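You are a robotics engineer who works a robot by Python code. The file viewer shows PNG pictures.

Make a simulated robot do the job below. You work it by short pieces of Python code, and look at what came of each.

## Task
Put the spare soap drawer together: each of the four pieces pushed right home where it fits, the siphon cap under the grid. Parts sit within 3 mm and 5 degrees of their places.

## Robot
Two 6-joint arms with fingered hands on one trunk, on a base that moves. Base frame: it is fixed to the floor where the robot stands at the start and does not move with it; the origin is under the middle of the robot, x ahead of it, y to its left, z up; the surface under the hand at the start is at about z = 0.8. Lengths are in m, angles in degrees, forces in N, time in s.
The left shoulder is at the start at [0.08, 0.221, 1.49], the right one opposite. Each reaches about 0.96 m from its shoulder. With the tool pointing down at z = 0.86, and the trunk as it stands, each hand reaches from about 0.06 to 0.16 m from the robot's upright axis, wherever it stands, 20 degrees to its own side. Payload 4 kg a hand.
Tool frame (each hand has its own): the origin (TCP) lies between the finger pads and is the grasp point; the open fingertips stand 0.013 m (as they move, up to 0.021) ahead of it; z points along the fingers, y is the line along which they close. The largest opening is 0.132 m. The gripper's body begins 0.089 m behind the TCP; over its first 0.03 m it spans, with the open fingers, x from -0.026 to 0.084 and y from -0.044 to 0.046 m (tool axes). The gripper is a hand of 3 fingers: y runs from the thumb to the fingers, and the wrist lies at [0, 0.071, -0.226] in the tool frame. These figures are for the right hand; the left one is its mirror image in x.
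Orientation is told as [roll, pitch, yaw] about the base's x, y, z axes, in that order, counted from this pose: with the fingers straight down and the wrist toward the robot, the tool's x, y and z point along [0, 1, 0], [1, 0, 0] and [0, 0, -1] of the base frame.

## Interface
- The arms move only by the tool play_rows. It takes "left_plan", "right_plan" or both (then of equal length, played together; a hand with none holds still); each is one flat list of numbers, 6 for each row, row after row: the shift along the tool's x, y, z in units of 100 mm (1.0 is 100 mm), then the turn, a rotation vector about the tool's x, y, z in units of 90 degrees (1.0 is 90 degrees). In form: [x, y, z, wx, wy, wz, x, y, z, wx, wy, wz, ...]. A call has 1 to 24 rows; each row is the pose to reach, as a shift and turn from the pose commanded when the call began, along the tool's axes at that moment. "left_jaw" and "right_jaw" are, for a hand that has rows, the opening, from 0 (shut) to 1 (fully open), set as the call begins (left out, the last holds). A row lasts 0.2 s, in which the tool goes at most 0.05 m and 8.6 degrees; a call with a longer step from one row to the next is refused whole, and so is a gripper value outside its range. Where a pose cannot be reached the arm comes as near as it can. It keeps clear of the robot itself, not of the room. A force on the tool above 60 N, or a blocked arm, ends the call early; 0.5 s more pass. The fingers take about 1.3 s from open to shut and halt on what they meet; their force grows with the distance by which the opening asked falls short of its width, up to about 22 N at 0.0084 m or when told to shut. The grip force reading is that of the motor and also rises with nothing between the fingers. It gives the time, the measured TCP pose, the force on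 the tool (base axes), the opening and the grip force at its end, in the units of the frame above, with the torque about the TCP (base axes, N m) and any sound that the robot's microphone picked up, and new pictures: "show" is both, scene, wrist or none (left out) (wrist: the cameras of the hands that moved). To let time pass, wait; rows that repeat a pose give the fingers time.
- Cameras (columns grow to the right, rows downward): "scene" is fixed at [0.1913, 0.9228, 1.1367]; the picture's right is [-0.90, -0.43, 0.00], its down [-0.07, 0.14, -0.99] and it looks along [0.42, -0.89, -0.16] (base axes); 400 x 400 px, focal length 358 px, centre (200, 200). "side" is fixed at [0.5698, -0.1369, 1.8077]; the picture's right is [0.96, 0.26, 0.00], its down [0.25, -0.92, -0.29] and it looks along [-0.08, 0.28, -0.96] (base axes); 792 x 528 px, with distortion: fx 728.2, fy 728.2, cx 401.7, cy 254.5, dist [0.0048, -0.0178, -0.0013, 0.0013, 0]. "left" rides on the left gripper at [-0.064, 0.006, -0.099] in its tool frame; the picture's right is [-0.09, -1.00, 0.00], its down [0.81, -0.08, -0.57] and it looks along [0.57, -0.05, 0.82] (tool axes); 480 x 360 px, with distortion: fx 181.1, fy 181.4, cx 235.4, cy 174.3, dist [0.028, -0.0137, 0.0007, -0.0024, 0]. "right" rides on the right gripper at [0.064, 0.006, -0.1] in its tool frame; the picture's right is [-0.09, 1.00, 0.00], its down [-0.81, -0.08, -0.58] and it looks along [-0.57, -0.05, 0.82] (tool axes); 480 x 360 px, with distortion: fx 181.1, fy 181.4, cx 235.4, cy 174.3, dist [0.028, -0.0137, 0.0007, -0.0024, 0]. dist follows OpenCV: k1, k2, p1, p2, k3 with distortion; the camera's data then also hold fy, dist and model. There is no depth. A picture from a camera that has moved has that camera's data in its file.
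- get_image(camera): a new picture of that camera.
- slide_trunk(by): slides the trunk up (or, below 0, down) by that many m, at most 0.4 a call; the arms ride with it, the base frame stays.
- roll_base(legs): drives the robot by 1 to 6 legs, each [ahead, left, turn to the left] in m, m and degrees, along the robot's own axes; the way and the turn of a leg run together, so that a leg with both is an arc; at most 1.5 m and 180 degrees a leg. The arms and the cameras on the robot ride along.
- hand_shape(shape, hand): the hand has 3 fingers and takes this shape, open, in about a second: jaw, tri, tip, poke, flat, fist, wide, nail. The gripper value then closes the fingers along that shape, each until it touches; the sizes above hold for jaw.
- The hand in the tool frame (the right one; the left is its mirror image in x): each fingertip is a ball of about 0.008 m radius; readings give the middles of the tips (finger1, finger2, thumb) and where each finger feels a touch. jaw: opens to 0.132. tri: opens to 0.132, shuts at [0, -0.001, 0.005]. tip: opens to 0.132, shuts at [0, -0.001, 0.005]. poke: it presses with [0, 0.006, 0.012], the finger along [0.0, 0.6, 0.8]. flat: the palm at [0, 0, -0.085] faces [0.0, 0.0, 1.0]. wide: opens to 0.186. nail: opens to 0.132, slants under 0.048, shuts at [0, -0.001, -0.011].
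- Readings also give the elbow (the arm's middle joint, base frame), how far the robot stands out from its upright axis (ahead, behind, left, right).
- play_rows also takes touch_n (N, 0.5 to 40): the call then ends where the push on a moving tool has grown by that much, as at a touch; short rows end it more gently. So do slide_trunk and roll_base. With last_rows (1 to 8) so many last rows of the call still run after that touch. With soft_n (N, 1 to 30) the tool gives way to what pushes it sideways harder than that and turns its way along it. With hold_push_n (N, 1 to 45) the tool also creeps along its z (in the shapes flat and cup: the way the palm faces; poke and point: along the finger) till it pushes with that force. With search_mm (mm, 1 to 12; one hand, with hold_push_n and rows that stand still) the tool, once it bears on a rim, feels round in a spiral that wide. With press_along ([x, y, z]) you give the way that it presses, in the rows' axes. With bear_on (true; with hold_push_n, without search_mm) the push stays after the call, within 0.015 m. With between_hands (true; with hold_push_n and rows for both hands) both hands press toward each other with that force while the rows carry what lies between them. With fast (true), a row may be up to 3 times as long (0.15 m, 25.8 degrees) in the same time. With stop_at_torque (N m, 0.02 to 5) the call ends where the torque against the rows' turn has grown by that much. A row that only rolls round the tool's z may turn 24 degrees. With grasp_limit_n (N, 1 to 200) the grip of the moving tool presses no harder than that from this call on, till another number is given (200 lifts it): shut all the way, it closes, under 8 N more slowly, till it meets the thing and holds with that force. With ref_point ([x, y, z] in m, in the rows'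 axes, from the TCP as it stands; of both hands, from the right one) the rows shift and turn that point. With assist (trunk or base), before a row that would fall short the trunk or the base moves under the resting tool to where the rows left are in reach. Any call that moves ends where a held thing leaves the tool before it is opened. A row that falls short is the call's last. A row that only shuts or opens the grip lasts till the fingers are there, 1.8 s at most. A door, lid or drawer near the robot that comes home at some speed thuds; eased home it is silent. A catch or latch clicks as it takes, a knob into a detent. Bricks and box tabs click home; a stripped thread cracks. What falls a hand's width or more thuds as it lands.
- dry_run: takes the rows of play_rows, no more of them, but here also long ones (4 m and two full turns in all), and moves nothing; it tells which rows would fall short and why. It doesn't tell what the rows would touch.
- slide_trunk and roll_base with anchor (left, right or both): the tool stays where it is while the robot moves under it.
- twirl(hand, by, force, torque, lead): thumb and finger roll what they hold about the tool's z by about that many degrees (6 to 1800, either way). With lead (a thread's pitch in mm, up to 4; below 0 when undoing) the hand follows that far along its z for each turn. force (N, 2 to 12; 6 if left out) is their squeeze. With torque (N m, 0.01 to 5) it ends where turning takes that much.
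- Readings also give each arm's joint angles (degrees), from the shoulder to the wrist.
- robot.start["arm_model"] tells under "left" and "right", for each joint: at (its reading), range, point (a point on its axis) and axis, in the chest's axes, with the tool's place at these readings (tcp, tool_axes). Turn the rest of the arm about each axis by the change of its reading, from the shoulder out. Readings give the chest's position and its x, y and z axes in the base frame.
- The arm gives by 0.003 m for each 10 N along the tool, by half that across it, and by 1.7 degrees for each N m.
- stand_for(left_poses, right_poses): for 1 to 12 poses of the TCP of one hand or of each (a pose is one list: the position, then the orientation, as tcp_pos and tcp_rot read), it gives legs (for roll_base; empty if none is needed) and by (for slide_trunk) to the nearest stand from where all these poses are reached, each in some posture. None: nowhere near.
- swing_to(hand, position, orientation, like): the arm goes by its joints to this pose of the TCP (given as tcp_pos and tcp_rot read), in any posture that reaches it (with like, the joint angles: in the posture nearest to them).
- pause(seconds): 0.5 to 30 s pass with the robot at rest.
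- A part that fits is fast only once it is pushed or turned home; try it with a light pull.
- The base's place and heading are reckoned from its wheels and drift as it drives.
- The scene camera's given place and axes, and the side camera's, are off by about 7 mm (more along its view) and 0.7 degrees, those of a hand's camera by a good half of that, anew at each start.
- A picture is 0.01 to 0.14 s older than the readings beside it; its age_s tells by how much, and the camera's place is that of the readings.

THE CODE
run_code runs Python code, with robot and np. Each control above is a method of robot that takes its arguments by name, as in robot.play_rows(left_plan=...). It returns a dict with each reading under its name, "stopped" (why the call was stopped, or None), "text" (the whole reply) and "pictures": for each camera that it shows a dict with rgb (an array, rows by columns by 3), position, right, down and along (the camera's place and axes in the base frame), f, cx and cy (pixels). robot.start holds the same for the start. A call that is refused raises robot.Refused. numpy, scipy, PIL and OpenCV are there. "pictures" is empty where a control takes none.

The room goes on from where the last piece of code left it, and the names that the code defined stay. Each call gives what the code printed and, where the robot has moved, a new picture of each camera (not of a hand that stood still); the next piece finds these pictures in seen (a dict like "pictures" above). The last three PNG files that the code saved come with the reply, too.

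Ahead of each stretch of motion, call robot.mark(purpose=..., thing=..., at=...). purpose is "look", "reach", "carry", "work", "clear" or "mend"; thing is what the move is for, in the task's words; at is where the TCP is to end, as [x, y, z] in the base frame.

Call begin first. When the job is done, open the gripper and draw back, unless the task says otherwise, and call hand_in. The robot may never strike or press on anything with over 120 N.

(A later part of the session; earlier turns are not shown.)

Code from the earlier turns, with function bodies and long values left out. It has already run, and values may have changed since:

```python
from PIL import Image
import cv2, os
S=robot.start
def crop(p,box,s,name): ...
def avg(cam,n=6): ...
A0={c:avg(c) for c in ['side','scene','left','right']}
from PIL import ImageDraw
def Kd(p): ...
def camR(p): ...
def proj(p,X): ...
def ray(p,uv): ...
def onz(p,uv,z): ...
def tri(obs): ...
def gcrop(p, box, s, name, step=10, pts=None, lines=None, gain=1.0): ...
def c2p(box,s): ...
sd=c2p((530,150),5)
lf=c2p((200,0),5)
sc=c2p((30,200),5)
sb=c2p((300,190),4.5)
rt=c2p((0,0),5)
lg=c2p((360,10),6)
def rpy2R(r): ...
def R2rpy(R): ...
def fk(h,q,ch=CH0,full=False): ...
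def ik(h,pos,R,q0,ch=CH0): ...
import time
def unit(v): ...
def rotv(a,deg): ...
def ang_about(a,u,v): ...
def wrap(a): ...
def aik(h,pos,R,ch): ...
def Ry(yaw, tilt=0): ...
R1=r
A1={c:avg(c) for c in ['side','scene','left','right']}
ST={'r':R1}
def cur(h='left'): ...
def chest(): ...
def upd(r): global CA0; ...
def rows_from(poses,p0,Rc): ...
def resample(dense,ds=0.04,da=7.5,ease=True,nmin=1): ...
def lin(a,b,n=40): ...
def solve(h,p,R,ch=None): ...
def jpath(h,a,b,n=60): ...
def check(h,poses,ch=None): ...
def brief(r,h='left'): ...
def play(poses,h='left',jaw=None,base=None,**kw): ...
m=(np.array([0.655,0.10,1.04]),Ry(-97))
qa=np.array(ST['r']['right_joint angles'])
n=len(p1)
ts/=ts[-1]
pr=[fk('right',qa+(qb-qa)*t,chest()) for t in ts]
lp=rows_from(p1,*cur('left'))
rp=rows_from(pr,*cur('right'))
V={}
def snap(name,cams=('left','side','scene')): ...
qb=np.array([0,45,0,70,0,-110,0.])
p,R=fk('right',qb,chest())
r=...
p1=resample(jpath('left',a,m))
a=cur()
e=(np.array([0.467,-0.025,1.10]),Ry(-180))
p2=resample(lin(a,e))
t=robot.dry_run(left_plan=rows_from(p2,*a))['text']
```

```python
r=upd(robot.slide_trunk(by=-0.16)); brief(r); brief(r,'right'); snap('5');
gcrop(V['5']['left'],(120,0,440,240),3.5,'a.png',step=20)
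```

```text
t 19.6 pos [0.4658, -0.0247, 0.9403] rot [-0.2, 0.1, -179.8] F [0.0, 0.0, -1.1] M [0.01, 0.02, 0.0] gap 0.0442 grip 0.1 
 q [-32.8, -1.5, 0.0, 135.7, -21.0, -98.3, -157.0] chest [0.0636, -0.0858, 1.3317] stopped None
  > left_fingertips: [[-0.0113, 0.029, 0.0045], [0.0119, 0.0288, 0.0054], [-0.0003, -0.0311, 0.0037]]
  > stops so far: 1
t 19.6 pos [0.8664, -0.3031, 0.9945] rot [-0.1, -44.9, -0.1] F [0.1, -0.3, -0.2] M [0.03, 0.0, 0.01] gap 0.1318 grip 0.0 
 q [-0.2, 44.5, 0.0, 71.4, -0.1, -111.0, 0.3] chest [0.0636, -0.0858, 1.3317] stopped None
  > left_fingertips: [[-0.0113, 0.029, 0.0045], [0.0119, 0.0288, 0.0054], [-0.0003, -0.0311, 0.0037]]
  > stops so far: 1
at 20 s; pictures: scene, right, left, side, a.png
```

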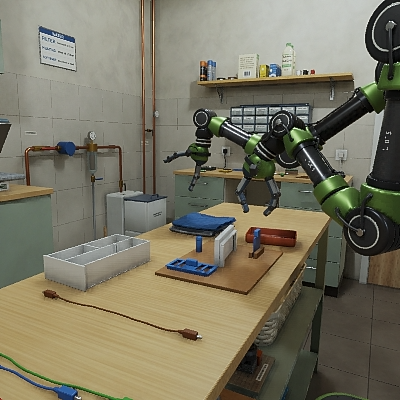

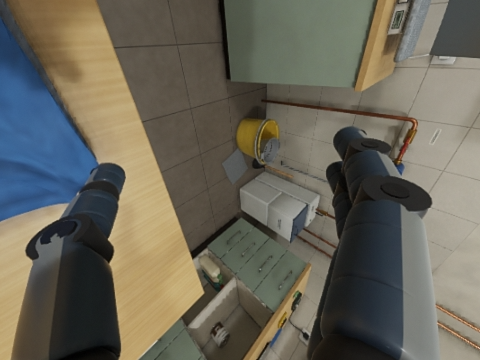

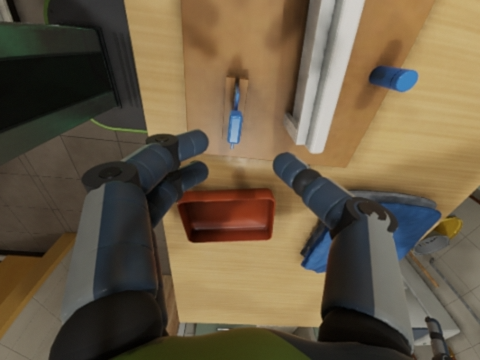

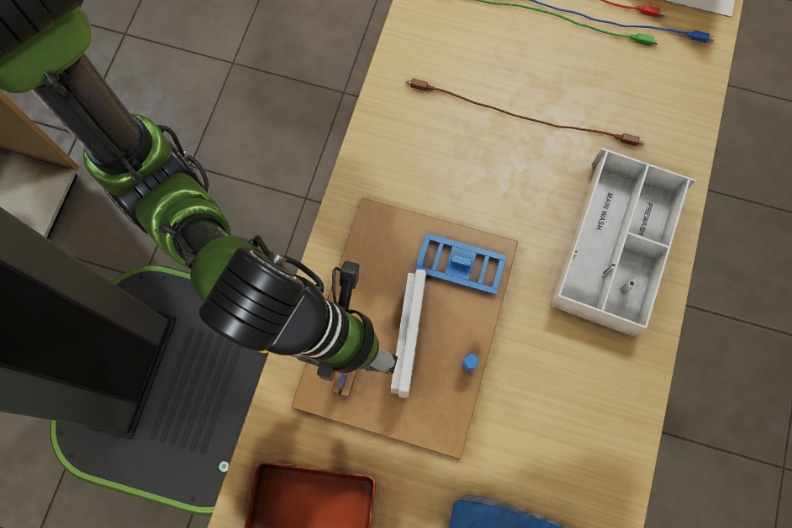

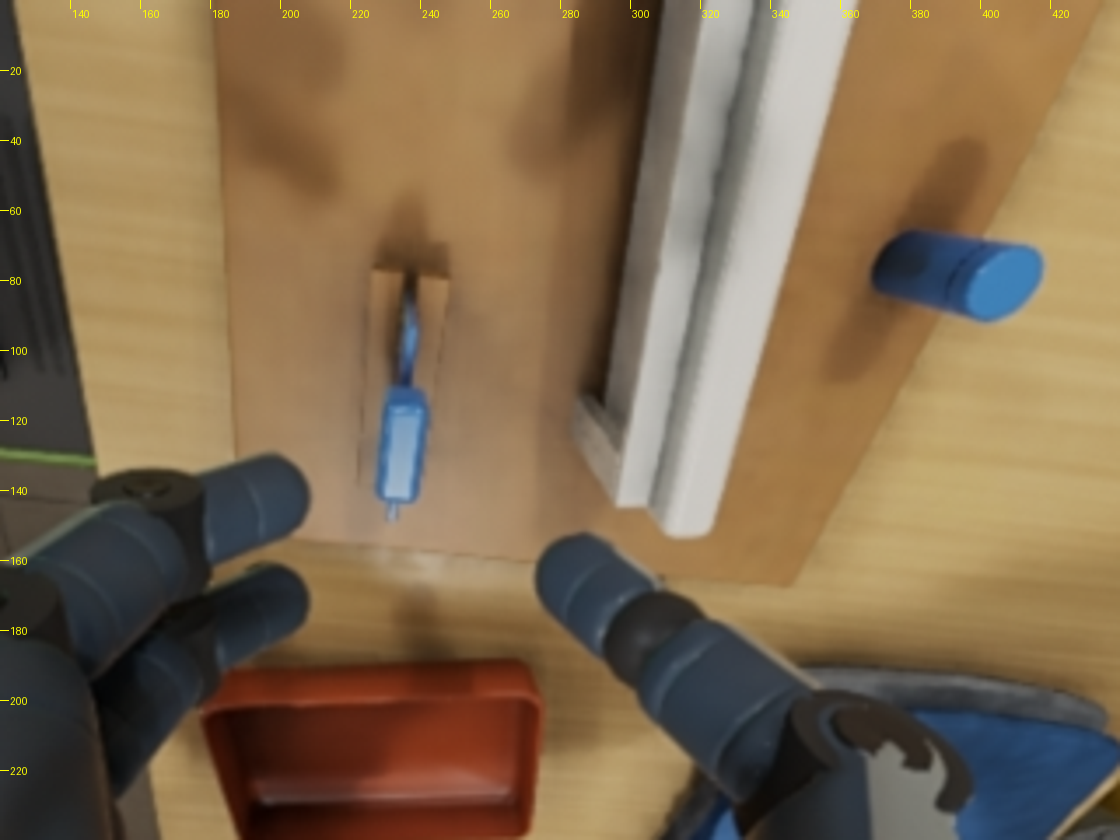

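```python
from scipy import ndimage as ndi
TH={}; PR={}   # values, priors (mean,sigma); lengths mm, angles deg
def par(n,v,s): TH[n]=float(v); PR[n]=(float(v),float(s))
for c,sp,sr in [('side',6,0.6),('scene',6,0.6),('left',3,0.35),('right',3,0.35)]:
    for i in range(3): par(f'{c}.p{i}',0,sp*(1.6 if i==2 else 1)); par(f'{c}.r{i}',0,sr)
VW={}
def addview(name,cam,p,sp=0.6,sr=0.12):
    VW[name]=dict(cam=cam,p=p,R=camR(p),pos=np.array(p['position'])*1000,states={})
    if cam in('left','right'):
        for i in range(3): par(f'{name}.p{i}',0,sp); par(f'{name}.r{i}',0,sr)
def campose(name,th):
    v=VW[name]; c=v['cam']
    dp=np.array([th[f'{c}.p{i}']+th.get(f'{name}.p{i}',0) for i in range(3)]); dr=np.array([th[f'{c}.r{i}']+th.get(f'{name}.r{i}',0) for i in range(3)])
    return v['pos']+v['R']@dp, v['R']@cv2.Rodrigues(np.radians(dr))[0]
def pj(name,X,th,cp=None):
    p=VW[name]['p']; pos,R=cp or campose(name,th); d=p.get('dist',np.zeros(5))
    Xc=(np.atleast_2d(X)-pos)@R; x=Xc[:,0]/Xc[:,2]; y=Xc[:,1]/Xc[:,2]; r2=x*x+y*y
    k=1+d[0]*r2+d[1]*r2*r2
    return np.c_[p['f']*(x*k+2*d[2]*x*y+d[3]*(r2+2*x*x))+p['cx'],p.get('fy',p['f'])*(y*k+d[2]*(r2+2*y*y)+2*d[3]*x*y)+p['cy']]
def calcam(name,th=None):
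    pos,R=campose(name,th or TH); q=dict(VW[name]['p']); q.update(position=pos/1000,right=R[:,0],down=R[:,1],along=R[:,2]); return q
addview('S4','side',V['4']['side']); addview('S1','side',V['1']['side']); addview('C','scene',V['1']['scene'])
addview('L0','left',V['0']['left'],1.5,0.2); addview('R0','right',V['0']['right'],1.5,0.2)
for k in '12345': addview('L'+k,'left',V[k]['left'])
addview('R1','right',V['1']['right'])
# poses: objects standing on the table/board have x,y,yaw
par('z0',812,10)
for n,v,s in [('bd.x',531,20),('bd.y',60,20),('bd.a',0,5),('bd.W',235,20),('bd.L',310,30),('bd.T',6,3),
 ('dr.x',783,20),('dr.y',245,20),('dr.a',-6,5),('dr.W',118,10),('dr.L',226,15),('dr.H',57,6),('dr.t',2.5,0.5),('dr.um',4,6),('dr.vc',5,12),('dr.e',8,3),('dr.tf',3,0.7),
 ('dr.up',31,5),('dr.vp',-54,10),('dr.hp',38,8),('dr.vr',-38,10),('dr.fl',2.5,0.5)]: par(n,v,s)
def opose(o,th,view=None):
    st=VW[view]['states'].get(o,o) if view else o
    if st+'.cx' in th:   # held: pose in the camera frame of that view
        pos,R=campose(view,th); Rc=cv2.Rodrigues(np.radians([th[st+'.r%d'%i] for i in range(3)]))[0]
        R0=HELD[st]; return pos+R@np.array([th[st+'.c'+k] for k in 'xyz']), R@R0@Rc
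    z=th[st+'.z'] if st+'.z' in th else th['z0']+(th['bd.T'] if o not in('dr','bd') else 0)
    R=rotv([0,0,1],th[st+'.a'])
    if st+'.tx' in th: R=R@cv2.Rodrigues(np.radians([th[st+'.tx'],th[st+'.ty'],0.]))[0]
    return np.array([th[st+'.x'],th[st+'.y'],z]),R
HELD={}
def G(th,o):
    class N: pass
    g=N()
    for k,v in th.items():
        if k.startswith(o+'.'): setattr(g,k[len(o)+1:],v)
    return g
def dr_pts(th):
    g=G(th,'dr'); a=g.W/2-g.t/2; b=-g.L/2+g.t/2; f=g.L/2-g.tf/2; H=g.H; e=g.W/2+g.e
    return dict(fb=(a,b,H),mb=(g.um,b,H),nb=(-a,b,H),fc=(a,g.vc,H),mc=(g.um,g.vc,H),ff=(a,f,H),mf=(g.um,f,H),nf=(-a,f,H),pipe=(g.up,g.vp,g.hp),
      ft=(e,f,H),nt=(-e,f,H),ft0=(e,g.L/2,0),nt0=(-e,g.L/2,0),nb0=(-g.W/2,-g.L/2,0),fb0=(g.W/2,-g.L/2,0),ribm=(g.um-g.t/2-1.5,g.vr,H-1),ribn=(-g.W/2+g.t+1.5,g.vr,H-1))
def bd_pts(th):
    g=G(th,'bd'); return dict(pp=(g.W/2,g.L/2,g.T),mp=(-g.W/2,g.L/2,g.T),pm=(g.W/2,-g.L/2,g.T),mm=(-g.W/2,-g.L/2,g.T))
PTS={'dr':dr_pts,'bd':bd_pts}
PO=[] # (view,obj,name,uv,sigma)
def addp(view,o,conv,sig=0.5,**k):
    for n,xy in k.items(): PO.append((view,o,n,np.array(conv(*xy)),sig))
idn=lambda x,y:(x,y)
addp('L1','dr',c2p((225,80),6),fb=(247,124),mb=(500,210),nb=(802,300),fc=(142,538),mc=(318,615),ff=(72,772),mf=(224,856),nf=(394,953),pipe=(310,367),ft=(55,766),nt=(415,966),ribm=(404,472),ribn=(617,562))
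addp('L0','dr',lf,fb=(163,86),mb=(388,140),nb=(670,181),fc=(106,570),mc=(266,629),ff=(70,836),mf=(203,899),nf=(352,973),pipe=(249,377),ft=(52,828),nt=(370,984))
addp('S4','dr',sd,nb=(149,727),mb=(366,800),fb=(580,884),fc=(692,486),mc=(492,411),ff=(793,146),pipe=(510,666),ft=(826,153),nb0=(103,777))
addp('C','dr',c2p((35,225),9),fb=(735,86),mb=(872,113),nb=(1027,147),fc=(438,176),mc=(578,208),ft=(73,273),nt=(450,372),nt0=(457,598),ft0=(93,482),nb0=(1040,320))
addp('S1','bd',idn,1,mp=(362.6,197.8),pp=(517.8,241),mm=(292.5,407),pm=(461,458))
addp('C','bd',sc,pp=(626,365),mp=(1084,462),mm=(1265,259))
addp('L0','bd',lg,pp=(36,628)); addp('R0','bd',rt,mm=(316,590),pm=(1040,541))
addp('L3','bd',idn,1.5,pm=(117,83),pp=(311,82)); addp('L4','bd',idn,1.5,mm=(204,119),pm=(310,128)); addp('L5','bd',c2p((120,0),3.5),pm=(792,585))
EO={}  # (view,obj)-> list of edge obs
EDG={}
def resid(th,views=None,detail=False):
    out=[]; cps={}; cache={}; det={}
    def cp(v):
        if v not in cps: cps[v]=campose(v,th)
        return cps[v]
    for v,o,n,uv,s in PO:
        if views and v not in views: continue
        if ('p',o) not in cache: cache['p',o]=PTS[o](th)
        t,R=opose(o,th,v); e=(pj(v,t+R@np.array(cache['p',o][n]),th,cp(v))[0]-uv); out.append(e/s); det[v,o,n]=e
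    for (v,o),ob in EO.items():
        if views and v not in views: continue
        t,R=opose(o,th,v); cl=R.T@(cp(v)[0]-t); E=EDG[o](th,cl)
        X=np.concatenate([edge_at(E[n],ts) for n,ts,_,_,_ in ob])
        uv=pj(v,t+X@R.T,th,cp(v)); q=np.concatenate([x[2] for x in ob]); nn=np.concatenate([x[3] for x in ob]); s=np.concatenate([np.full(len(x[1]),x[4]) for x in ob])
        e=((uv-q)*nn).sum(1); out.append(e/s); i=0
        for x in ob: det[v,o,x[0]]=e[i:i+len(x[1])]; i+=len(x[1])
    return det if detail else np.concatenate(out)
def fit(keys=None,views=None,verbose=True):
    keys=list(keys or TH.keys()); x0=np.array([TH[k] for k in keys]); mu=np.array([PR[k][0] for k in keys]); sg=np.array([PR[k][1] for k in keys])
    def f(x):
        th=dict(TH); th.update(zip(keys,x)); r=resid(th,views)
        r=np.sign(r)*np.sqrt(2*1.5**2*(np.sqrt(1+(r/1.5)**2)-1))
        return np.r_[r,(x-mu)/sg]
    x=x0.copy()
    for it in range(8):
        r=f(x); J=np.array([(f(x+np.eye(len(x))[i]*1e-3)-r)/1e-3 for i in range(len(x))]).T
        dx=np.linalg.lstsq(J,-r,rcond=None)[0]; a=1
        while a>0.05 and (f(x+a*dx)**2).sum()>(r**2).sum(): a/=2
        x=x+a*dx
        if np.abs(a*dx).max()<0.02: break
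    TH.update(zip(keys,map(float,x))); C=np.linalg.inv(J.T@J); SD.update(zip(keys,np.sqrt(np.diag(C))))
    if verbose: print('rms',np.sqrt((f(x)**2).mean()).round(2),'n',len(r),'it',it)
SD={}
def show(*pre): print('  '.join('%s %.2f(%.2f)'%(k,TH[k],SD.get(k,0)) for k in TH if k.startswith(pre)))
t0=time.time(); fit(); print(time.time()-t0); show('z0','dr','bd'); show('side','scene','left','right')
print({k:v.round(1).tolist() for k,v in resid(TH,detail=True).items() if np.abs(v).max()>0.8})
```

```text
rms 0.61 n 211 it 7
5.510337829589844
z0 808.47(3.48)  bd.x 525.49(1.01)  bd.y 63.91(0.95)  bd.a -1.13(0.23)  bd.W 234.73(1.72)  bd.L 314.21(2.12)  bd.T 4.69(1.25)  dr.x 782.23(1.57)  dr.y 248.84(1.46)  dr.a -5.44(0.22)  dr.W 121.49(0.94)  dr.L 228.00(1.52)  dr.H 55.68(0.90)  dr.t 2.88(0.43)  dr.um 1.09(0.32)  dr.vc 5.28(0.45)  dr.e 7.22(0.49)  dr.tf 2.87(0.67)  dr.up 30.30(0.84)  dr.vp -55.55(0.96)  dr.hp 38.22(2.61)  dr.vr -45.41(0.77)  dr.fl 2.50(0.50)
side.p0 -1.66(4.41)  side.r0 0.13(0.26)  side.p1 -1.21(4.66)  side.r1 0.05(0.25)  side.p2 -4.24(4.96)  side.r2 -0.32(0.22)  scene.p0 0.26(3.96)  scene.r0 -0.49(0.20)  scene.p1 1.18(3.73)  scene.r1 -0.02(0.23)  scene.p2 6.42(5.79)  scene.r2 -0.67(0.19)  left.p0 -3.77(1.64)  left.r0 -0.24(0.22)  left.p1 2.93(1.69)  left.r1 -0.16(0.23)  left.p2 -4.10(2.41)  left.r2 0.29(0.22)  right.p0 3.30(2.08)  right.r0 0.07(0.32)  right.p1 -1.40(2.23)  right.r1 0.35(0.31)  right.p2 3.58(3.03)  right.r2 0.06(0.27)
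{('L1', 'dr', 'mb'): [-0.2, -0.8], ('L1', 'dr', 'mc'): [0.7, 0.9], ('L1', 'dr', 'ribm'): [-0.9, -0.0], ('L0', 'dr', 'mb'): [0.1, -2.0], ('L0', 'dr', 'nb'): [-1.0, 0.6], ('S4', 'dr', 'mb'): [0.2, 1.0], ('C', 'dr', 'ft'): [1.2, 0.0], ('S1', 'bd', 'pp'): [0.3, 0.9], ('L3', 'bd', 'pp'): [-1.2, -0.2], ('L4', 'bd', 'mm'): [0.8, -2.0]}
at 20 s; pictures: none, as the robot has not moved
```

```python
def edge_at(e,ts):
    ts=np.asarray(ts)[:,None]
    if e['k']=='seg': return e['A']+(e['B']-e['A'])*ts
    a=ts*2*np.pi; return e['c']+e['r']*np.c_[np.cos(a),np.sin(a),0*a]
def seg(A,B,mode,inside=None,ok=True,sig=1.0): return dict(k='seg',A=np.array(A,float),B=np.array(B,float),mode=mode,inside=inside,ok=ok,sig=sig)
def cross3(a,b): return np.array([a[1]*b[2]-a[2]*b[1],a[2]*b[0]-a[0]*b[2],a[0]*b[1]-a[1]*b[0]])
def rbox(E,name,lo,hi,r,cl,mode,skip=(),sig=1.0):
    lo=np.array(lo,float); hi=np.array(hi,float); c=(lo+hi)/2; h=(hi-lo)/2
    for ax in range(3):
        i,j=[k for k in range(3) if k!=ax]
        for si in(-1,1):
            for sj in(-1,1):
                nm='%s%s%s%s%s'%(name,'xyz'[i],'-+'[si>0],'xyz'[j],'-+'[sj>0])
                m=c.copy(); m[i]+=si*(h[i]-r); m[j]+=sj*(h[j]-r); d=np.zeros(3); d[ax]=1
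                n=cross3(d,m-cl); n/=np.sqrt(n@n)
                if n[i]*si+n[j]*sj<0: n=-n
                ok=(n[i]*si>=0)and(n[j]*sj>=0) and not any(s in nm for s in skip)
                E[nm]=seg(m+n*r-d*(h[ax]-r),m+n*r+d*(h[ax]-r),mode,-n,ok,sig)
def cyl(E,name,c,r,z0,z1,cl,mode):
    d=np.array([c[0]-cl[0],c[1]-cl[1],0]); D=np.linalg.norm(d); d/=D; n=np.array([-d[1],d[0],0])
    for s in(-1,1):
        o=s*n*np.sqrt(max(1-(r/D)**2,0))-d*r/D; b=np.array([c[0],c[1],0])+o*r
        E[name+'s%d'%s]=seg(b+[0,0,z0],b+[0,0,z1],mode,-o)
    E[name+'top']=dict(k='circ',c=np.array([c[0],c[1],z1]),r=r,mode=mode,ok=True,sig=1,side=d)
    E[name+'bot']=dict(k='circ',c=np.array([c[0],c[1],z0]),r=r,mode=mode,ok=True,sig=1.5,side=-d)
def dr_edges(th,cl):
    g=G(th,'dr'); P={k:np.array(v) for k,v in dr_pts(th).items()}; E={}
    for a,b in [('fb','mb'),('mb','nb'),('fb','fc'),('fc','ff'),('mb','mc'),('mc','mf'),('nb','nf'),('mc','fc'),('ff','mf'),('mf','nf')]:
        A,B=P[a],P[b]; d=unit(B-A); E[a+b]=seg(A+d*4,B-d*4,'ridge')
    rbox(E,'o',(-g.W/2,-g.L/2,0),(g.W/2,g.L/2,g.H),0,cl,'white',skip=('z+','y+'),sig=2)
    rbox(E,'f',(-g.W/2-g.e,g.L/2-g.tf,0),(g.W/2+g.e,g.L/2,g.H),0,cl,'white',skip=('z+','y-z-'),sig=1.5)
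    return E
def dr_boxes(th):
    g=G(th,'dr'); W,L,H,t=g.W/2,g.L/2,g.H,g.t
    return [((-W,-L,0),(-W+t,L,H)),((W-t,-L,0),(W,L,H)),((-W,-L,0),(W,-L+t,H)),((-W-g.e,L-g.tf,0),(W+g.e,L,H)),((g.um-t/2,-L,0),(g.um+t/2,L,H)),((g.um,g.vc-t/2,0),(W,g.vc+t/2,H)),((-W,-L,0),(W,L,g.fl))]
def bd_edges(th,cl):
    g=G(th,'bd'); E={}; rbox(E,'o',(-g.W/2,-g.L/2,0),(g.W/2,g.L/2,g.T),0,cl,'dark',skip=('z-',),sig=1.5); return E
for n,v,s in [('pn.x',520,20),('pn.y',50,20),('pn.a',-82,5),('pn.L',155,10),('pn.T',12,2),('pn.H',75,6),('pn.r',2,0.7),('pn.Lc',146,10),('pn.Tc',9,3),('pn.Hc',62,6),
 ('dv.x',463,20),('dv.y',-20,20),('dv.a',-91,5),('dv.W',55,8),('dv.T',2.6,0.7),('dv.H',54,6),('dv.Lt',26,4),('dv.Tt',10,2),('dv.Ht',72,6),('dv.r',1.5,0.7),
 ('cp.x',617,20),('cp.y',25,20),('cp.a',0,0.001),('cp.r',9,2),('cp.H',46,6),
 ('gr.x',578,20),('gr.y',160,20),('gr.a',-1,5),('gr.L',112,10),('gr.W',57,6),('gr.z1',5,3),('gr.z2',10,3),('gr.Lt',26,4),('gr.Tt',10,2),('gr.Ht',26,5),('gr.r',1.5,0.7)]: par(n,v,s)
def pn_boxes(th):
    g=G(th,'pn'); return [((-g.L/2,-g.T/2,0),(g.L/2,g.T/2,g.H)),((-g.Lc/2,-g.T/2-g.Tc,g.Hc-4),(g.Lc/2,-g.T/2,g.Hc)),((-g.Lc/2,-g.T/2-g.Tc,0),(-g.Lc/2+9,-g.T/2,g.Hc)),((g.Lc/2-9,-g.T/2-g.Tc,0),(g.Lc/2,-g.T/2,g.Hc))]
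def pn_edges(th,cl):
    g=G(th,'pn'); E={}; b=pn_boxes(th); rbox(E,'p',*b[0],g.r,cl,'white')
    rbox(E,'c',(-g.Lc/2,-g.T/2-g.Tc,0),(g.Lc/2,-g.T/2,g.Hc),0,cl,'white',skip=('y+','y-z-')); return E
def dv_boxes(th):
    g=G(th,'dv'); return [((-g.W/2,-g.T/2,0),(g.W/2,g.T/2,g.H)),((-g.Lt/2,-g.Tt/2,g.H),(g.Lt/2,g.Tt/2,g.Ht))]
def dv_edges(th,cl):
    g=G(th,'dv'); E={}; b=dv_boxes(th); rbox(E,'p',*b[0],0,cl,'blue',skip=DVSKIP); rbox(E,'t',*b[1],g.r,cl,'blue'); return E
DVSKIP=('z-',)
def cp_boxes(th):
    g=G(th,'cp'); r=g.r*0.7; return [((-r,-r,0),(r,r,g.H))]
def cp_edges(th,cl):
    g=G(th,'cp'); E={}; cyl(E,'c',(0,0),g.r,0,g.H,cl,'blue'); return E
def gr_boxes(th):
    g=G(th,'gr'); return [((-g.L/2,-g.W/2,g.z1),(g.L/2,g.W/2,g.z2)),((-g.Lt/2,-g.Tt/2,g.z2),(g.Lt/2,g.Tt/2,g.Ht))]
def gr_edges(th,cl):
    g=G(th,'gr'); E={}; b=gr_boxes(th); rbox(E,'p',*b[0],0,cl,'blue'); return E
EDG.update(dr=dr_edges,bd=bd_edges,pn=pn_edges,dv=dv_edges,cp=cp_edges,gr=gr_edges)
BOX=dict(dr=dr_boxes,pn=pn_boxes,dv=dv_boxes,cp=cp_boxes,gr=gr_boxes)
def hit(cl,X,lo,hi,fr0,fr1):
    d=X-cl; d[np.abs(d)<1e-9]=1e-9; t1=(np.array(lo)-cl)/d; t2=(np.array(hi)-cl)/d
    tn=np.minimum(t1,t2).max(1); tf=np.maximum(t1,t2).min(1); return (tn<tf)&(tn<fr1)&(tf>fr0)
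def occl(view,Xw,objs,behind=False,shr=0.3):
    c=campose(view,TH)[0]; m=np.zeros(len(Xw),bool)
    for o in objs:
        t,R=opose(o,TH,view); cl=R.T@(c-t); X=(Xw-t)@R
        for lo,hi in BOX[o](TH): m|=hit(cl,X,np.array(lo)+shr,np.array(hi)-shr,0,9 if behind else 0.998)
    return m
def feat(view,mode):
    v=VW[view]; k='f_'+mode
    if k not in v:
        a=v['p']['rgb'].astype(float)
        v[k]={'ridge':a.mean(2),'blue':a[...,2]-a[...,0],'white':a[...,2],'dark':-a.mean(2),'lum':a.mean(2)}[mode]
    return v[k]
def samp(F,uv): return ndi.map_coordinates(F,[uv[...,1]-0.5,uv[...,0]-0.5],order=1,mode='nearest')
def fingermask(p):
    a=p['rgb'].astype(float); dark=(a.max(2)<125)&((a[...,2]-a[...,0])>-14)&((a[...,2]-a[...,0])<48)
    return dark
MASK={}
def setmask(view,polys):
    m=np.zeros(VW[view]['p']['rgb'].shape[:2],np.uint8)
    for P_ in polys: cv2.fillPoly(m,[np.array(P_,np.int32)],1)
    MASK[view]=m.astype(bool)
OPENL=[[(108,119),(132,120),(142,145),(147,175),(142,230),(170,320),(170,360),(45,360),(55,200),(48,180),(80,140)],[(332,158),(352,153),(372,170),(415,215),(422,360),(315,360),(328,260),(338,220)]]
HALFL=[[(143,132),(200,127),(211,140),(211,180),(165,215),(152,250),(170,360),(45,360),(78,170)],[(270,155),(290,149),(350,193),(398,208),(420,360),(315,360),(326,230),(275,180)]]
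for v in('L0','L1','L2','L3'): setmask(v,OPENL)
for v in('L4','L5'): setmask(v,HALFL)
def measure(view,o,rng=2.5,only=None,others=('dr','pn','dv','cp','gr'),sig=0.35,minc=3,space=4):
    t,R=opose(o,TH,view); cp=campose(view,TH); cl=R.T@(cp[0]-t); E=EDG[o](TH,cl); ob=[]; Hh,Ww=VW[view]['p']['rgb'].shape[:2]
    P_=lambda X:pj(view,t+X@R.T,TH,cp)
    for n,e in E.items():
        if not e['ok'] or (only and not any(n.startswith(x) for x in only)): continue
        Xw=t+edge_at(e,np.linspace(0,1,20))@R.T
        if (((Xw-cp[0])@cp[1])[:,2]<15).all(): continue
        uv=P_(edge_at(e,np.linspace(0,1,20))); Lp=min(np.linalg.norm(np.diff(uv,axis=0),axis=1).sum(),600)
        if Lp<5: continue
        k=int(np.clip(Lp/space,2,30)); mg=min(0.35,2/Lp); ts=np.linspace(mg,1-mg,k) if e['k']=='seg' else np.arange(k*2)/(k*2)
        X=edge_at(e,ts); Xw=t+X@R.T; Xc=(Xw-cp[0])@cp[1]; uv=P_(X); tg=P_(edge_at(e,ts+1e-3))-uv; tg/=np.linalg.norm(tg,axis=1)[:,None]; nn=np.c_[-tg[:,1],tg[:,0]]
        good=(Xc[:,2]>15)&(np.hypot(Xc[:,0],Xc[:,1])<1.9*Xc[:,2])&(uv[:,0]>3)&(uv[:,0]<Ww-3)&(uv[:,1]>3)&(uv[:,1]<Hh-3)
        if e['k']=='circ':
            ins=-(X-e['c'])/e['r']; good&=(-ins@e['side']>0.15)
        else: ins=None if e['inside'] is None else np.tile(e['inside'],(len(X),1))
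        good&=~occl(view,Xw,others)
        if ins is not None:
            sgn=np.sign(((P_(X+ins*0.1)-uv)*nn).sum(1)); nn=nn*sgn[:,None]
            if o in BOX:
                mmpx=Xc[:,2:3]/VW[view]['p']['f']; out=t+(X-ins*mmpx*1.5)@R.T
                same=[o] if e['mode']!='white' else [x for x in('dr','pn') if x in others or x==o]
                good&=~occl(view,out,same,behind=True,shr=0)&~occl(view,out,[x for x in others if x!=o],shr=0)
        if view in MASK:
            for s_ in(-2,0,2): q=np.clip(uv+nn*s_,0,[Ww-1,Hh-1]).astype(int); good&=~MASK[view][q[:,1],q[:,0]]
        F=feat(view,e['mode']); ss=np.arange(-rng-3,rng+3.01,0.1); T_=[];Q=[];N=[]
        for i in np.where(good)[0]:
            al=np.array([-1.5,-0.5,0.5,1.5]) if e['k']=='seg' else np.array([-0.5,0.5])
            pr=samp(F,uv[i]+ss[:,None,None]*nn[i]+al[None,:,None]*tg[i]).mean(1)
            if e['mode']=='ridge':
                w=max(0.9,0.5*th_px(view,Xc[i,2],TH['dr.t'])); g1=ndi.gaussian_filter1d(pr,6,order=1)*10
                iw=int(round(w*10*1.15)); sc_=np.minimum(np.roll(g1,iw),30)**1-np.maximum(np.roll(g1,-iw),-30); a_=np.roll(g1,iw); b_=-np.roll(g1,-iw)
                sc_=np.sqrt(np.clip(a_,0,None)*np.clip(b_,0,None))
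            else: sc_=ndi.gaussian_filter1d(pr,5,order=1)*10
            idx=np.where(np.abs(ss)<=rng)[0]; j=idx[np.argmax(sc_[idx])]
            if j in(idx[0],idx[-1]) or sc_[j]<minc: continue
            T_.append(ts[i]);Q.append(uv[i]+ss[j]*nn[i]);N.append(nn[i])
        if len(T_)>=2: ob.append((n,np.array(T_),np.array(Q),np.array(N),sig*e['sig']*np.sqrt(max(1,len(T_)/3))))
    if ob: EO[view,o]=ob
    else: EO.pop((view,o),None)
def th_px(view,z,mm): return mm*VW[view]['p']['f']/z
def overlay(view,box,s,name,objs=('dr','pn','dv','cp','gr','bd'),meas=True,gain=1.0,extra=None):
    a=np.clip(VW[view]['p']['rgb']*float(gain),0,255).astype(np.uint8)
    im=Image.fromarray(a).crop(box); im=im.resize((int(im.width*s),int(im.height*s)),Image.BICUBIC); d=ImageDraw.Draw(im); cp=campose(view,TH)
    T_=lambda uv:[((u-box[0])*s,(v-box[1])*s) for u,v in uv]
    for o in objs:
        t,R=opose(o,TH,view); cl=R.T@(cp[0]-t); E=EDG[o](TH,cl)
        if o=='gr': rbox(E,'t',*gr_boxes(TH)[1],TH['gr.r'],cl,'blue')
        if o=='dr':
            g=G(TH,'dr'); E['pipe']=dict(k='circ',c=np.array([g.up,g.vp,g.hp]),r=TH.get('dr.rp',5.5),ok=True)
            for nm,u0,u1 in [('r1',g.um-g.t/2,g.um-g.t/2-4),('r2',-g.W/2+g.t,-g.W/2+g.t+4)]: E[nm]=seg((u0,g.vr,g.H-1),(u1,g.vr,g.H-1),'x')
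        for n,e in E.items():
            if not e['ok']: continue
            Xw=t+edge_at(e,np.linspace(0,1,25))@R.T; Xc=(Xw-cp[0])@cp[1]; k=(Xc[:,2]>15)&(np.hypot(Xc[:,0],Xc[:,1])<1.9*Xc[:,2])
            if k.sum()>1: d.line(T_(pj(view,Xw[k],TH,cp)),fill=(255,0,0),width=1)
        if meas:
            for ob in EO.get((view,o),[]):
                for x,y in T_(ob[2]): d.ellipse([x-1.5,y-1.5,x+1.5,y+1.5],fill=(0,255,0))
    if extra is not None:
        for x,y in T_(pj(view,extra,TH,cp)): d.ellipse([x-3,y-3,x+3,y+3],outline=(255,255,0))
    if name: im.save(name)
    return im
for v,uv in [('S1',(421,270)),('S1',(404,391))]: print(onz(calcam(v),uv,0.888))
print(tri([(calcam('S1'),(345.2,362.3)),(calcam('L5'),(235,127)),(calcam('C'),(257.4,229.5)),(calcam('R0'),rt(138,365))]))
print(tri([(calcam('S1'),(471.2,361)),(calcam('L5'),(406.5,80.3)),(calcam('C'),(199.2,236.5))]))
print(tri([(calcam('S1'),(404,391)),(calcam('L5'),(317.5,153)),(calcam('C'),(231.5,225))]))
print(tri([(calcam('S1'),(421,270)),(calcam('C'),(217.3,239))]))
```

```text
[0.5256 0.1197 0.888 ]
[ 0.5461 -0.0383  0.888 ]
(array([ 0.4646, -0.0229,  0.8865]), [array([ 0.3, -0.4]), array([1.2, 2.2]), array([0.1, 0.7]), array([-2.3, -0.5])])
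(array([0.6194, 0.0264, 0.859 ]), [array([-0.2, -0.5]), array([1.7, 1. ]), array([0.2, 0.4])])
(array([ 0.5464, -0.0386,  0.8883]), [array([0.2, 0.2]), array([ 0.7, -0.4]), array([0.3, 0. ])])
(array([0.5256, 0.1194, 0.8889]), [array([-0.1,  0. ]), array([-0., -0.])])
at 20 s; pictures: none, as the robot has not moved
```

```python
for n,v in [('pn.x',536),('pn.y',40.5),('pn.a',-82.5),('pn.L',161),('pn.Lc',154),('pn.H',75),('dv.x',464.5),('dv.y',-22.5),('dv.a',-91),('dv.Ht',73),('cp.x',619.4),('cp.y',26.4),('cp.H',46)]: par(n,v,PR[n][1])
gp=[onz(calcam('S1'),sb(*q),0.8235)*1000 for q in [(570,194),(928,296),(884,464)]]; print(gp)
c=(gp[0]+gp[2])/2; par('gr.x',c[0],20); par('gr.y',c[1],20); par('gr.L',np.linalg.norm(gp[1]-gp[0]),10); par('gr.W',np.linalg.norm(gp[2]-gp[1]),6)
overlay('S1',(300,190,530,430),4.5,'a.png'); overlay('C',(150,210,290,300),8,'b.png'); overlay('L5',(170,0,440,180),4.5,'c.png')
```

```text
[array([516.1714, 192.7694, 823.5   ]), array([633.5617, 190.2778, 823.5   ]), array([632.8206, 133.5483, 823.5   ])]
at 20 s; pictures: a.png, b.png, c.png
```

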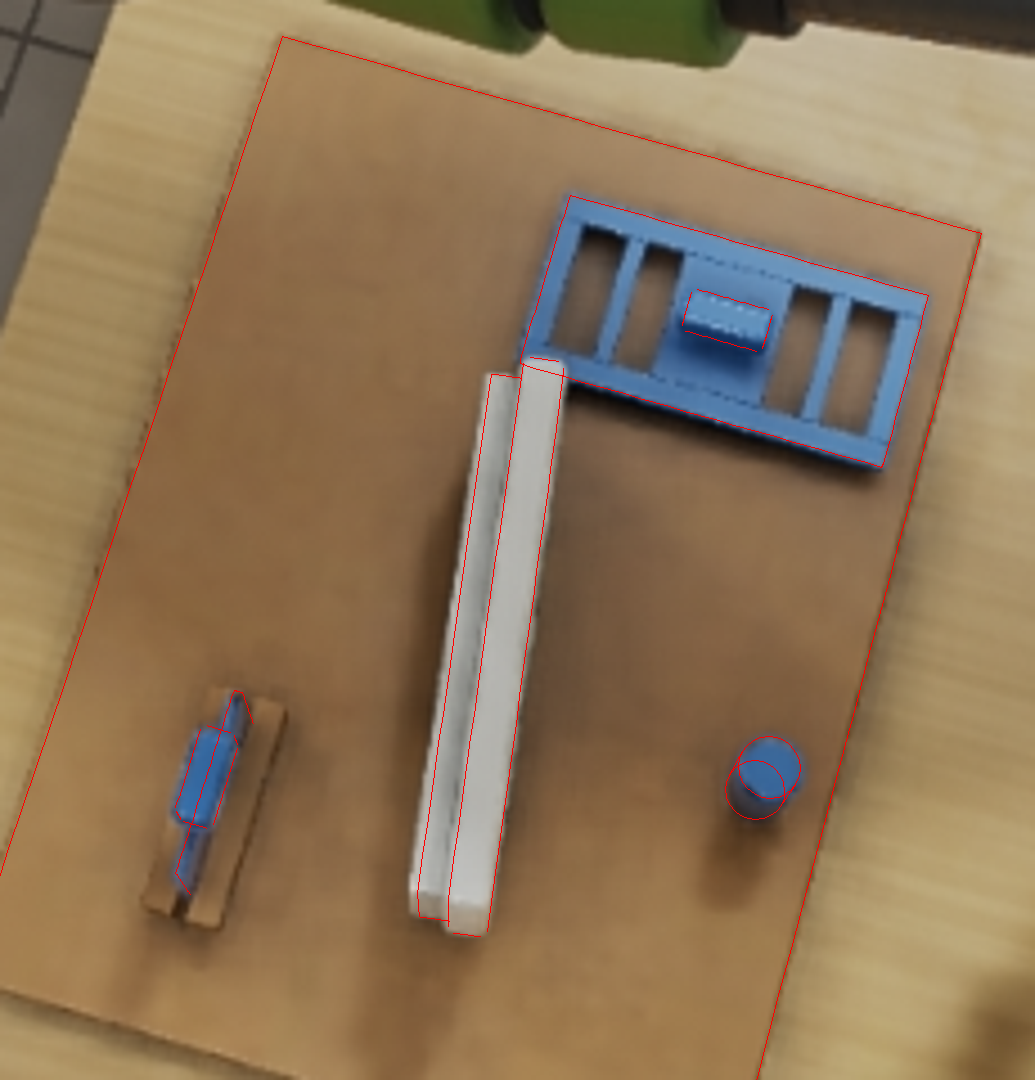

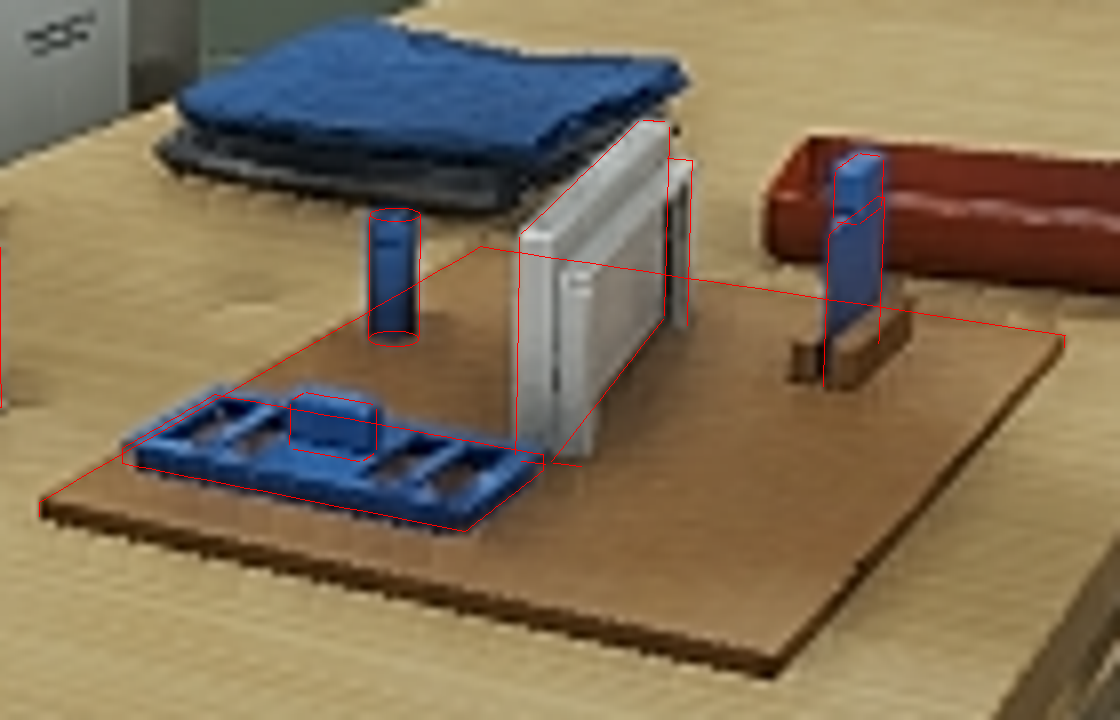

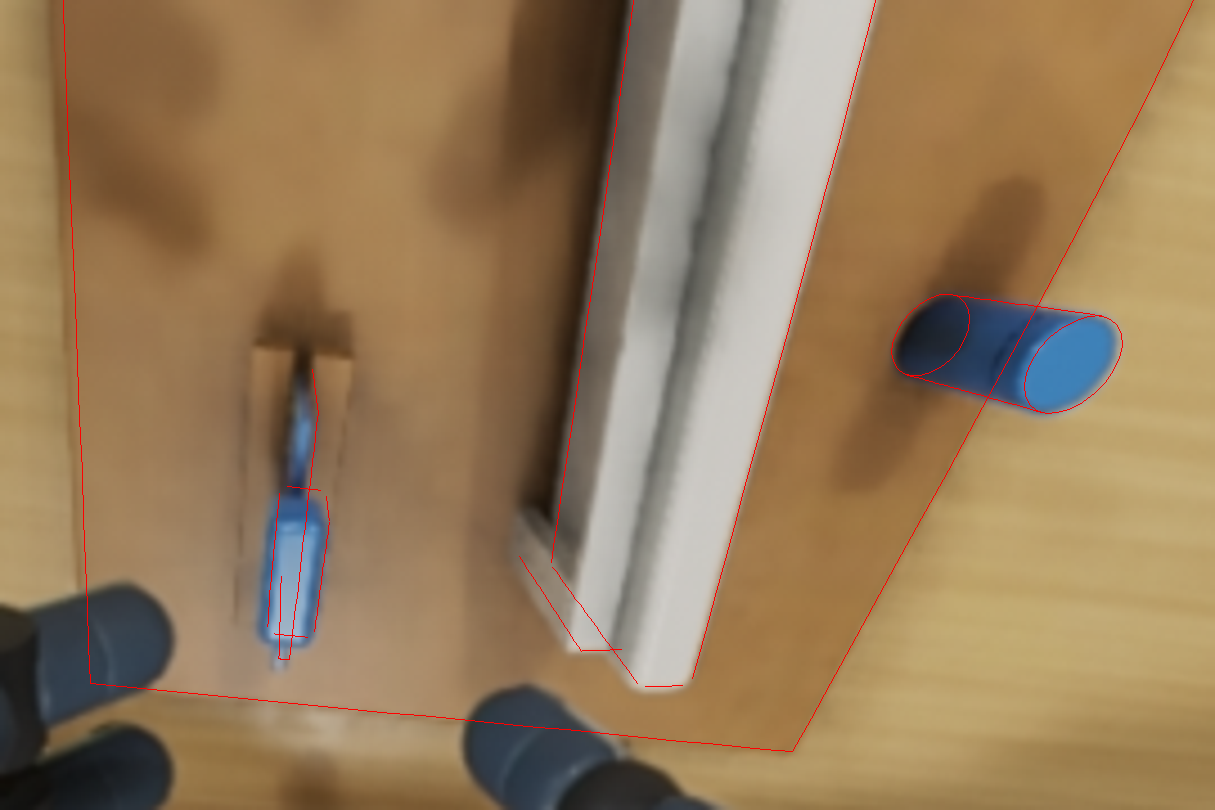

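```python
for c in('side','scene','left','right'):
    for md in('white','blue','dark'): par(f'b.{c}.{md}',0,0.25)
def resid(th,views=None,detail=False):
    out=[]; cps={}; cache={}; det={}
    def cp(v):
        if v not in cps: cps[v]=campose(v,th)
        return cps[v]
    for v,o,n,uv,s in PO:
        if views and v not in views: continue
        if ('p',o) not in cache: cache['p',o]=PTS[o](th)
        if (v,o) not in cache: cache[v,o]=opose(o,th,v)
        t,R=cache[v,o]; e=(pj(v,t+R@np.array(cache['p',o][n]),th,cp(v))[0]-uv); out.append(e/s); det[v,o,n]=e
    for (v,o),ob in EO.items():
        if views and v not in views: continue
        sub=tuple(val for k,val in th.items() if k.startswith((o+'.',VW[v]['states'].get(o,o)+'.',v+'.',VW[v]['cam']+'.','b.'+VW[v]['cam'],'z0','bd.T')))
        ck=RC.get((v,o))
        if ck and ck[0] is ob and ck[1]==sub and not detail: out.append(ck[2]); continue
        t,R=opose(o,th,v); cl=R.T@(cp(v)[0]-t); E=EDG[o](th,cl)
        X=np.concatenate([edge_at(E[n],ts) for n,ts,_,_,_ in ob])
        uv=pj(v,t+X@R.T,th,cp(v)); q=np.concatenate([x[2] for x in ob]); nn=np.concatenate([x[3] for x in ob]); s=np.concatenate([np.full(len(x[1]),x[4]) for x in ob])
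        b=np.concatenate([np.full(len(x[1]),th.get('b.%s.%s'%(VW[v]['cam'],E[x[0]]['mode']),0)) for x in ob])
        e=((uv-q)*nn).sum(1)-b; out.append(e/s); i=0
        if ck is None or ck[0] is not ob or BASE[0]: RC[v,o]=(ob,sub,e/s)
        for x in ob: det[v,o,x[0]]=e[i:i+len(x[1])]; i+=len(x[1])
    return det if detail else np.concatenate(out)
RC={}; BASE=[False]
def fit(keys=None,views=None,verbose=True,iters=6):
    keys=list(keys or TH.keys()); x0=np.array([TH[k] for k in keys]); mu=np.array([PR[k][0] for k in keys]); sg=np.array([PR[k][1] for k in keys])
    def f(x,base=False):
        BASE[0]=base; th=dict(TH); th.update(zip(keys,x)); r=resid(th,views); BASE[0]=False
        return np.r_[r,(x-mu)/sg]
    x=x0.copy(); I=np.eye(len(x))
    for it in range(iters):
        r=f(x,True); J=np.array([(f(x+I[i]*1e-3)-r)/1e-3 for i in range(len(x))]).T; dx=np.zeros(len(x))
        for k in range(8):
            rr=r+J@dx; w=1/np.sqrt(1+(rr/1.2)**2); w[-len(x):]=1
            dx=np.linalg.lstsq(J*w[:,None],-r*w,rcond=None)[0]
        x=x+dx
        if np.abs(dx).max()<0.05: break
    TH.update(zip(keys,map(float,x))); Jw=J*w[:,None]; C=np.linalg.inv(Jw.T@Jw); SD.update(zip(keys,np.sqrt(np.diag(C))))
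    if verbose: print('rms',np.sqrt((f(x)**2).mean()).round(2),'n',len(r),'it',it)
PLAN={'S4':['dr'],'S1':['bd','pn','dv','cp','gr'],'C':['dr','bd','pn','dv','cp','gr'],'L0':['dr','gr','bd'],'R0':['bd','pn','dv','cp'],'L1':['dr','gr','bd'],'L2':['dr','gr','bd'],'L3':['dr','gr','cp','bd'],'L4':['bd','pn','dv','cp'],'L5':['bd','pn','dv','cp'],'R1':['bd']}
PO[:]=[(v,o,n,uv,s if n in('pipe','ribm','ribn') else s*3) for v,o,n,uv,s in PO]
t0=time.time()
for rng in(3.5,2.5,1.8):
    for v,os_ in PLAN.items():
        for o in os_: measure(v,o,rng)
    fit(iters=3)
print(time.time()-t0); show('z0','dr','bd'); show('pn');show('dv');show('cp');show('gr'); show('side','scene','left','right'); show('b.'); show('L')
def report(views=None,thr=0.5):
    print({k:(round(float(np.mean(v)),1),len(v)) for k,v in resid(TH,views,detail=True).items() if abs(np.mean(v))>thr})
report()
r5=V['5']['r']; tips=(np.array(r5['left_tcp_pos'])+np.array(r5['left_fingertips'])@rpy2R(r5['left_tcp_rot']).T)*1000
th=dict(TH); th.update({k:0 for k in TH if k.startswith('L5.')}); print(pj('L5',tips,th), proj(V['5']['left'],tips/1000))
overlay('L5',(170,0,440,200),4.5,'a.png',extra=tips); overlay('L0',(200,0,350,210),5,'b.png'); overlay('L3',(160,0,420,210),4.5,'c.png')
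```

```text
rms 0.69 n 2060 it 2
rms 0.52 n 2062 it 1
rms 0.44 n 2049 it 1
18.697107076644897
z0 807.98(2.83)  bd.x 524.09(0.65)  bd.y 64.00(0.60)  bd.a -1.14(0.18)  bd.W 238.47(1.13)  bd.L 318.84(1.45)  bd.T 5.73(0.89)  dr.x 783.60(1.08)  dr.y 250.15(0.94)  dr.a -5.62(0.17)  dr.W 122.46(0.61)  dr.L 231.48(1.04)  dr.H 54.90(0.68)  dr.t 2.67(0.31)  dr.um -0.06(0.13)  dr.vc 4.77(0.27)  dr.e 6.79(0.60)  dr.tf 3.02(0.67)  dr.up 30.02(0.80)  dr.vp -56.73(0.88)  dr.hp 37.76(2.49)  dr.vr -47.20(0.68)  dr.fl 2.50(0.50)
pn.x 535.06(0.65)  pn.y 40.71(0.58)  pn.a -83.08(0.21)  pn.L 163.36(1.05)  pn.T 13.47(0.49)  pn.H 72.79(2.19)  pn.r 2.75(0.63)  pn.Lc 154.75(0.86)  pn.Tc 9.96(0.36)  pn.Hc 61.92(0.97)
dv.x 463.12(0.76)  dv.y -24.10(0.84)  dv.a -91.13(0.35)  dv.W 55.63(0.53)  dv.T 3.06(0.39)  dv.H 55.69(0.91)  dv.Lt 27.27(0.48)  dv.Tt 11.35(0.35)  dv.Ht 73.00(1.00)  dv.r 1.61(0.69)
cp.x 619.90(0.72)  cp.y 26.10(0.48)  cp.a -0.00(0.00)  cp.r 8.98(0.15)  cp.H 43.35(0.56)
gr.x 573.62(0.62)  gr.y 163.01(0.56)  gr.a -1.36(0.23)  gr.L 119.20(0.65)  gr.W 58.65(0.43)  gr.z1 6.70(0.74)  gr.z2 11.32(0.69)  gr.Lt 26.00(4.00)  gr.Tt 10.00(2.00)  gr.Ht 26.00(5.00)  gr.r 1.50(0.70)
side.p0 -0.47(2.95)  side.r0 0.37(0.18)  side.p1 2.18(3.05)  side.r1 -0.04(0.17)  side.p2 -8.86(3.04)  side.r2 -0.21(0.15)  scene.p0 -0.82(3.73)  scene.r0 -0.67(0.13)  scene.p1 -2.73(3.04)  scene.r1 0.05(0.22)  scene.p2 -2.29(3.67)  scene.r2 -0.96(0.12)  left.p0 -3.82(0.72)  left.r0 -0.19(0.11)  left.p1 2.46(1.16)  left.r1 -0.20(0.13)  left.p2 -3.38(1.90)  left.r2 0.26(0.14)  right.p0 4.67(1.70)  right.r0 0.19(0.22)  right.p1 -0.97(1.89)  right.r1 0.13(0.24)  right.p2 2.97(2.31)  right.r2 -0.22(0.24)
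b.side.white 0.01(0.14)  b.side.blue 0.01(0.11)  b.side.dark 0.15(0.19)  b.scene.white -0.03(0.15)  b.scene.blue 0.01(0.10)  b.scene.dark -0.03(0.19)  b.left.white 0.04(0.14)  b.left.blue 0.12(0.12)  b.left.dark 0.17(0.18)  b.right.white -0.09(0.20)  b.right.blue 0.04(0.19)  b.right.dark 0.03(0.23)
L0.p0 -0.51(0.78)  L0.r0 -0.02(0.14)  L0.p1 -0.19(0.80)  L0.r1 -0.18(0.13)  L0.p2 0.60(0.53)  L0.r2 0.09(0.11)  L1.p0 0.26(0.50)  L1.r0 -0.03(0.09)  L1.p1 0.10(0.50)  L1.r1 0.05(0.09)  L1.p2 -0.30(0.43)  L1.r2 0.07(0.08)  L2.p0 0.15(0.49)  L2.r0 0.02(0.09)  L2.p1 -0.22(0.48)  L2.r1 -0.02(0.09)  L2.p2 0.72(0.43)  L2.r2 -0.05(0.08)  L3.p0 -0.23(0.53)  L3.r0 -0.04(0.10)  L3.p1 0.20(0.53)  L3.r1 -0.03(0.09)  L3.p2 -0.21(0.45)  L3.r2 -0.14(0.08)  L4.p0 0.14(0.52)  L4.r0 0.07(0.10)  L4.p1 -0.34(0.53)  L4.r1 0.01(0.10)  L4.p2 0.35(0.53)  L4.r2 0.08(0.10)  L5.p0 -0.38(0.49)  L5.r0 -0.04(0.10)  L5.p1 0.38(0.50)  L5.r1 0.03(0.10)  L5.p2 -0.71(0.50)  L5.r2 0.05(0.09)
{('L1', 'dr', 'fc'): (-0.8, 2), ('L1', 'dr', 'mc'): (1.2, 2), ('L0', 'dr', 'mb'): (-0.6, 2), ('L0', 'dr', 'mc'): (0.6, 2), ('S4', 'dr', 'fc'): (0.5, 2), ('S4', 'dr', 'mc'): (-0.6, 2), ('C', 'dr', 'mc'): (0.6, 2), ('C', 'dr', 'nt0'): (-0.7, 2), ('C', 'dr', 'ft0'): (-0.6, 2), ('S1', 'bd', 'mp'): (-0.9, 2), ('S1', 'bd', 'mm'): (-0.6, 2), ('S1', 'bd', 'pm'): (0.9, 2), ('C', 'bd', 'pp'): (-0.8, 2), ('L0', 'bd', 'pp'): (0.7, 2), ('R0', 'bd', 'mm'): (0.7, 2), ('R0', 'bd', 'pm'): (1.3, 2), ('L3', 'bd', 'pp'): (0.8, 2), ('L4', 'bd', 'mm'): (-0.6, 2), ('L4', 'bd', 'pm'): (1.2, 2), ('L5', 'bd', 'pm'): (0.6, 2), ('S4', 'dr', 'ox-z-'): (-0.7, 30), ('S4', 'dr', 'ox+y-'): (-0.6, 3), ('C', 'pn', 'cx+y-'): (0.5, 4), ('C', 'cp', 'cbot'): (-0.7, 3), ('C', 'gr', 'py+z-'): (1.4, 10), ('L0', 'bd', 'oy+z+'): (0.7, 12), ('L1', 'dr', 'ox-y-'): (-0.5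, 2), ('L1', 'dr', 'ox+y-'): (-0.7, 3), ('L1', 'dr', 'fx-y-'): (-0.6, 2), ('L1', 'dr', 'fx+y-'): (-0.7, 2), ('L2', 'dr', 'oy-z-'): (0.5, 22), ('L2', 'dr', 'ox-y-'): (0.6, 2), ('L3', 'dr', 'ox-z-'): (-0.8, 14), ('L4', 'bd', 'oy-z+'): (0.7, 26), ('L4', 'dv', 'px+y-'): (1.0, 2)}
[[194.9871 140.2851]
 [196.7798 169.3996]
 [282.6118 162.5896]] [[187.142  143.6267]
 [189.6275 173.2135]
 [277.6029 166.7697]]
at 20 s; pictures: a.png, b.png, c.png
```

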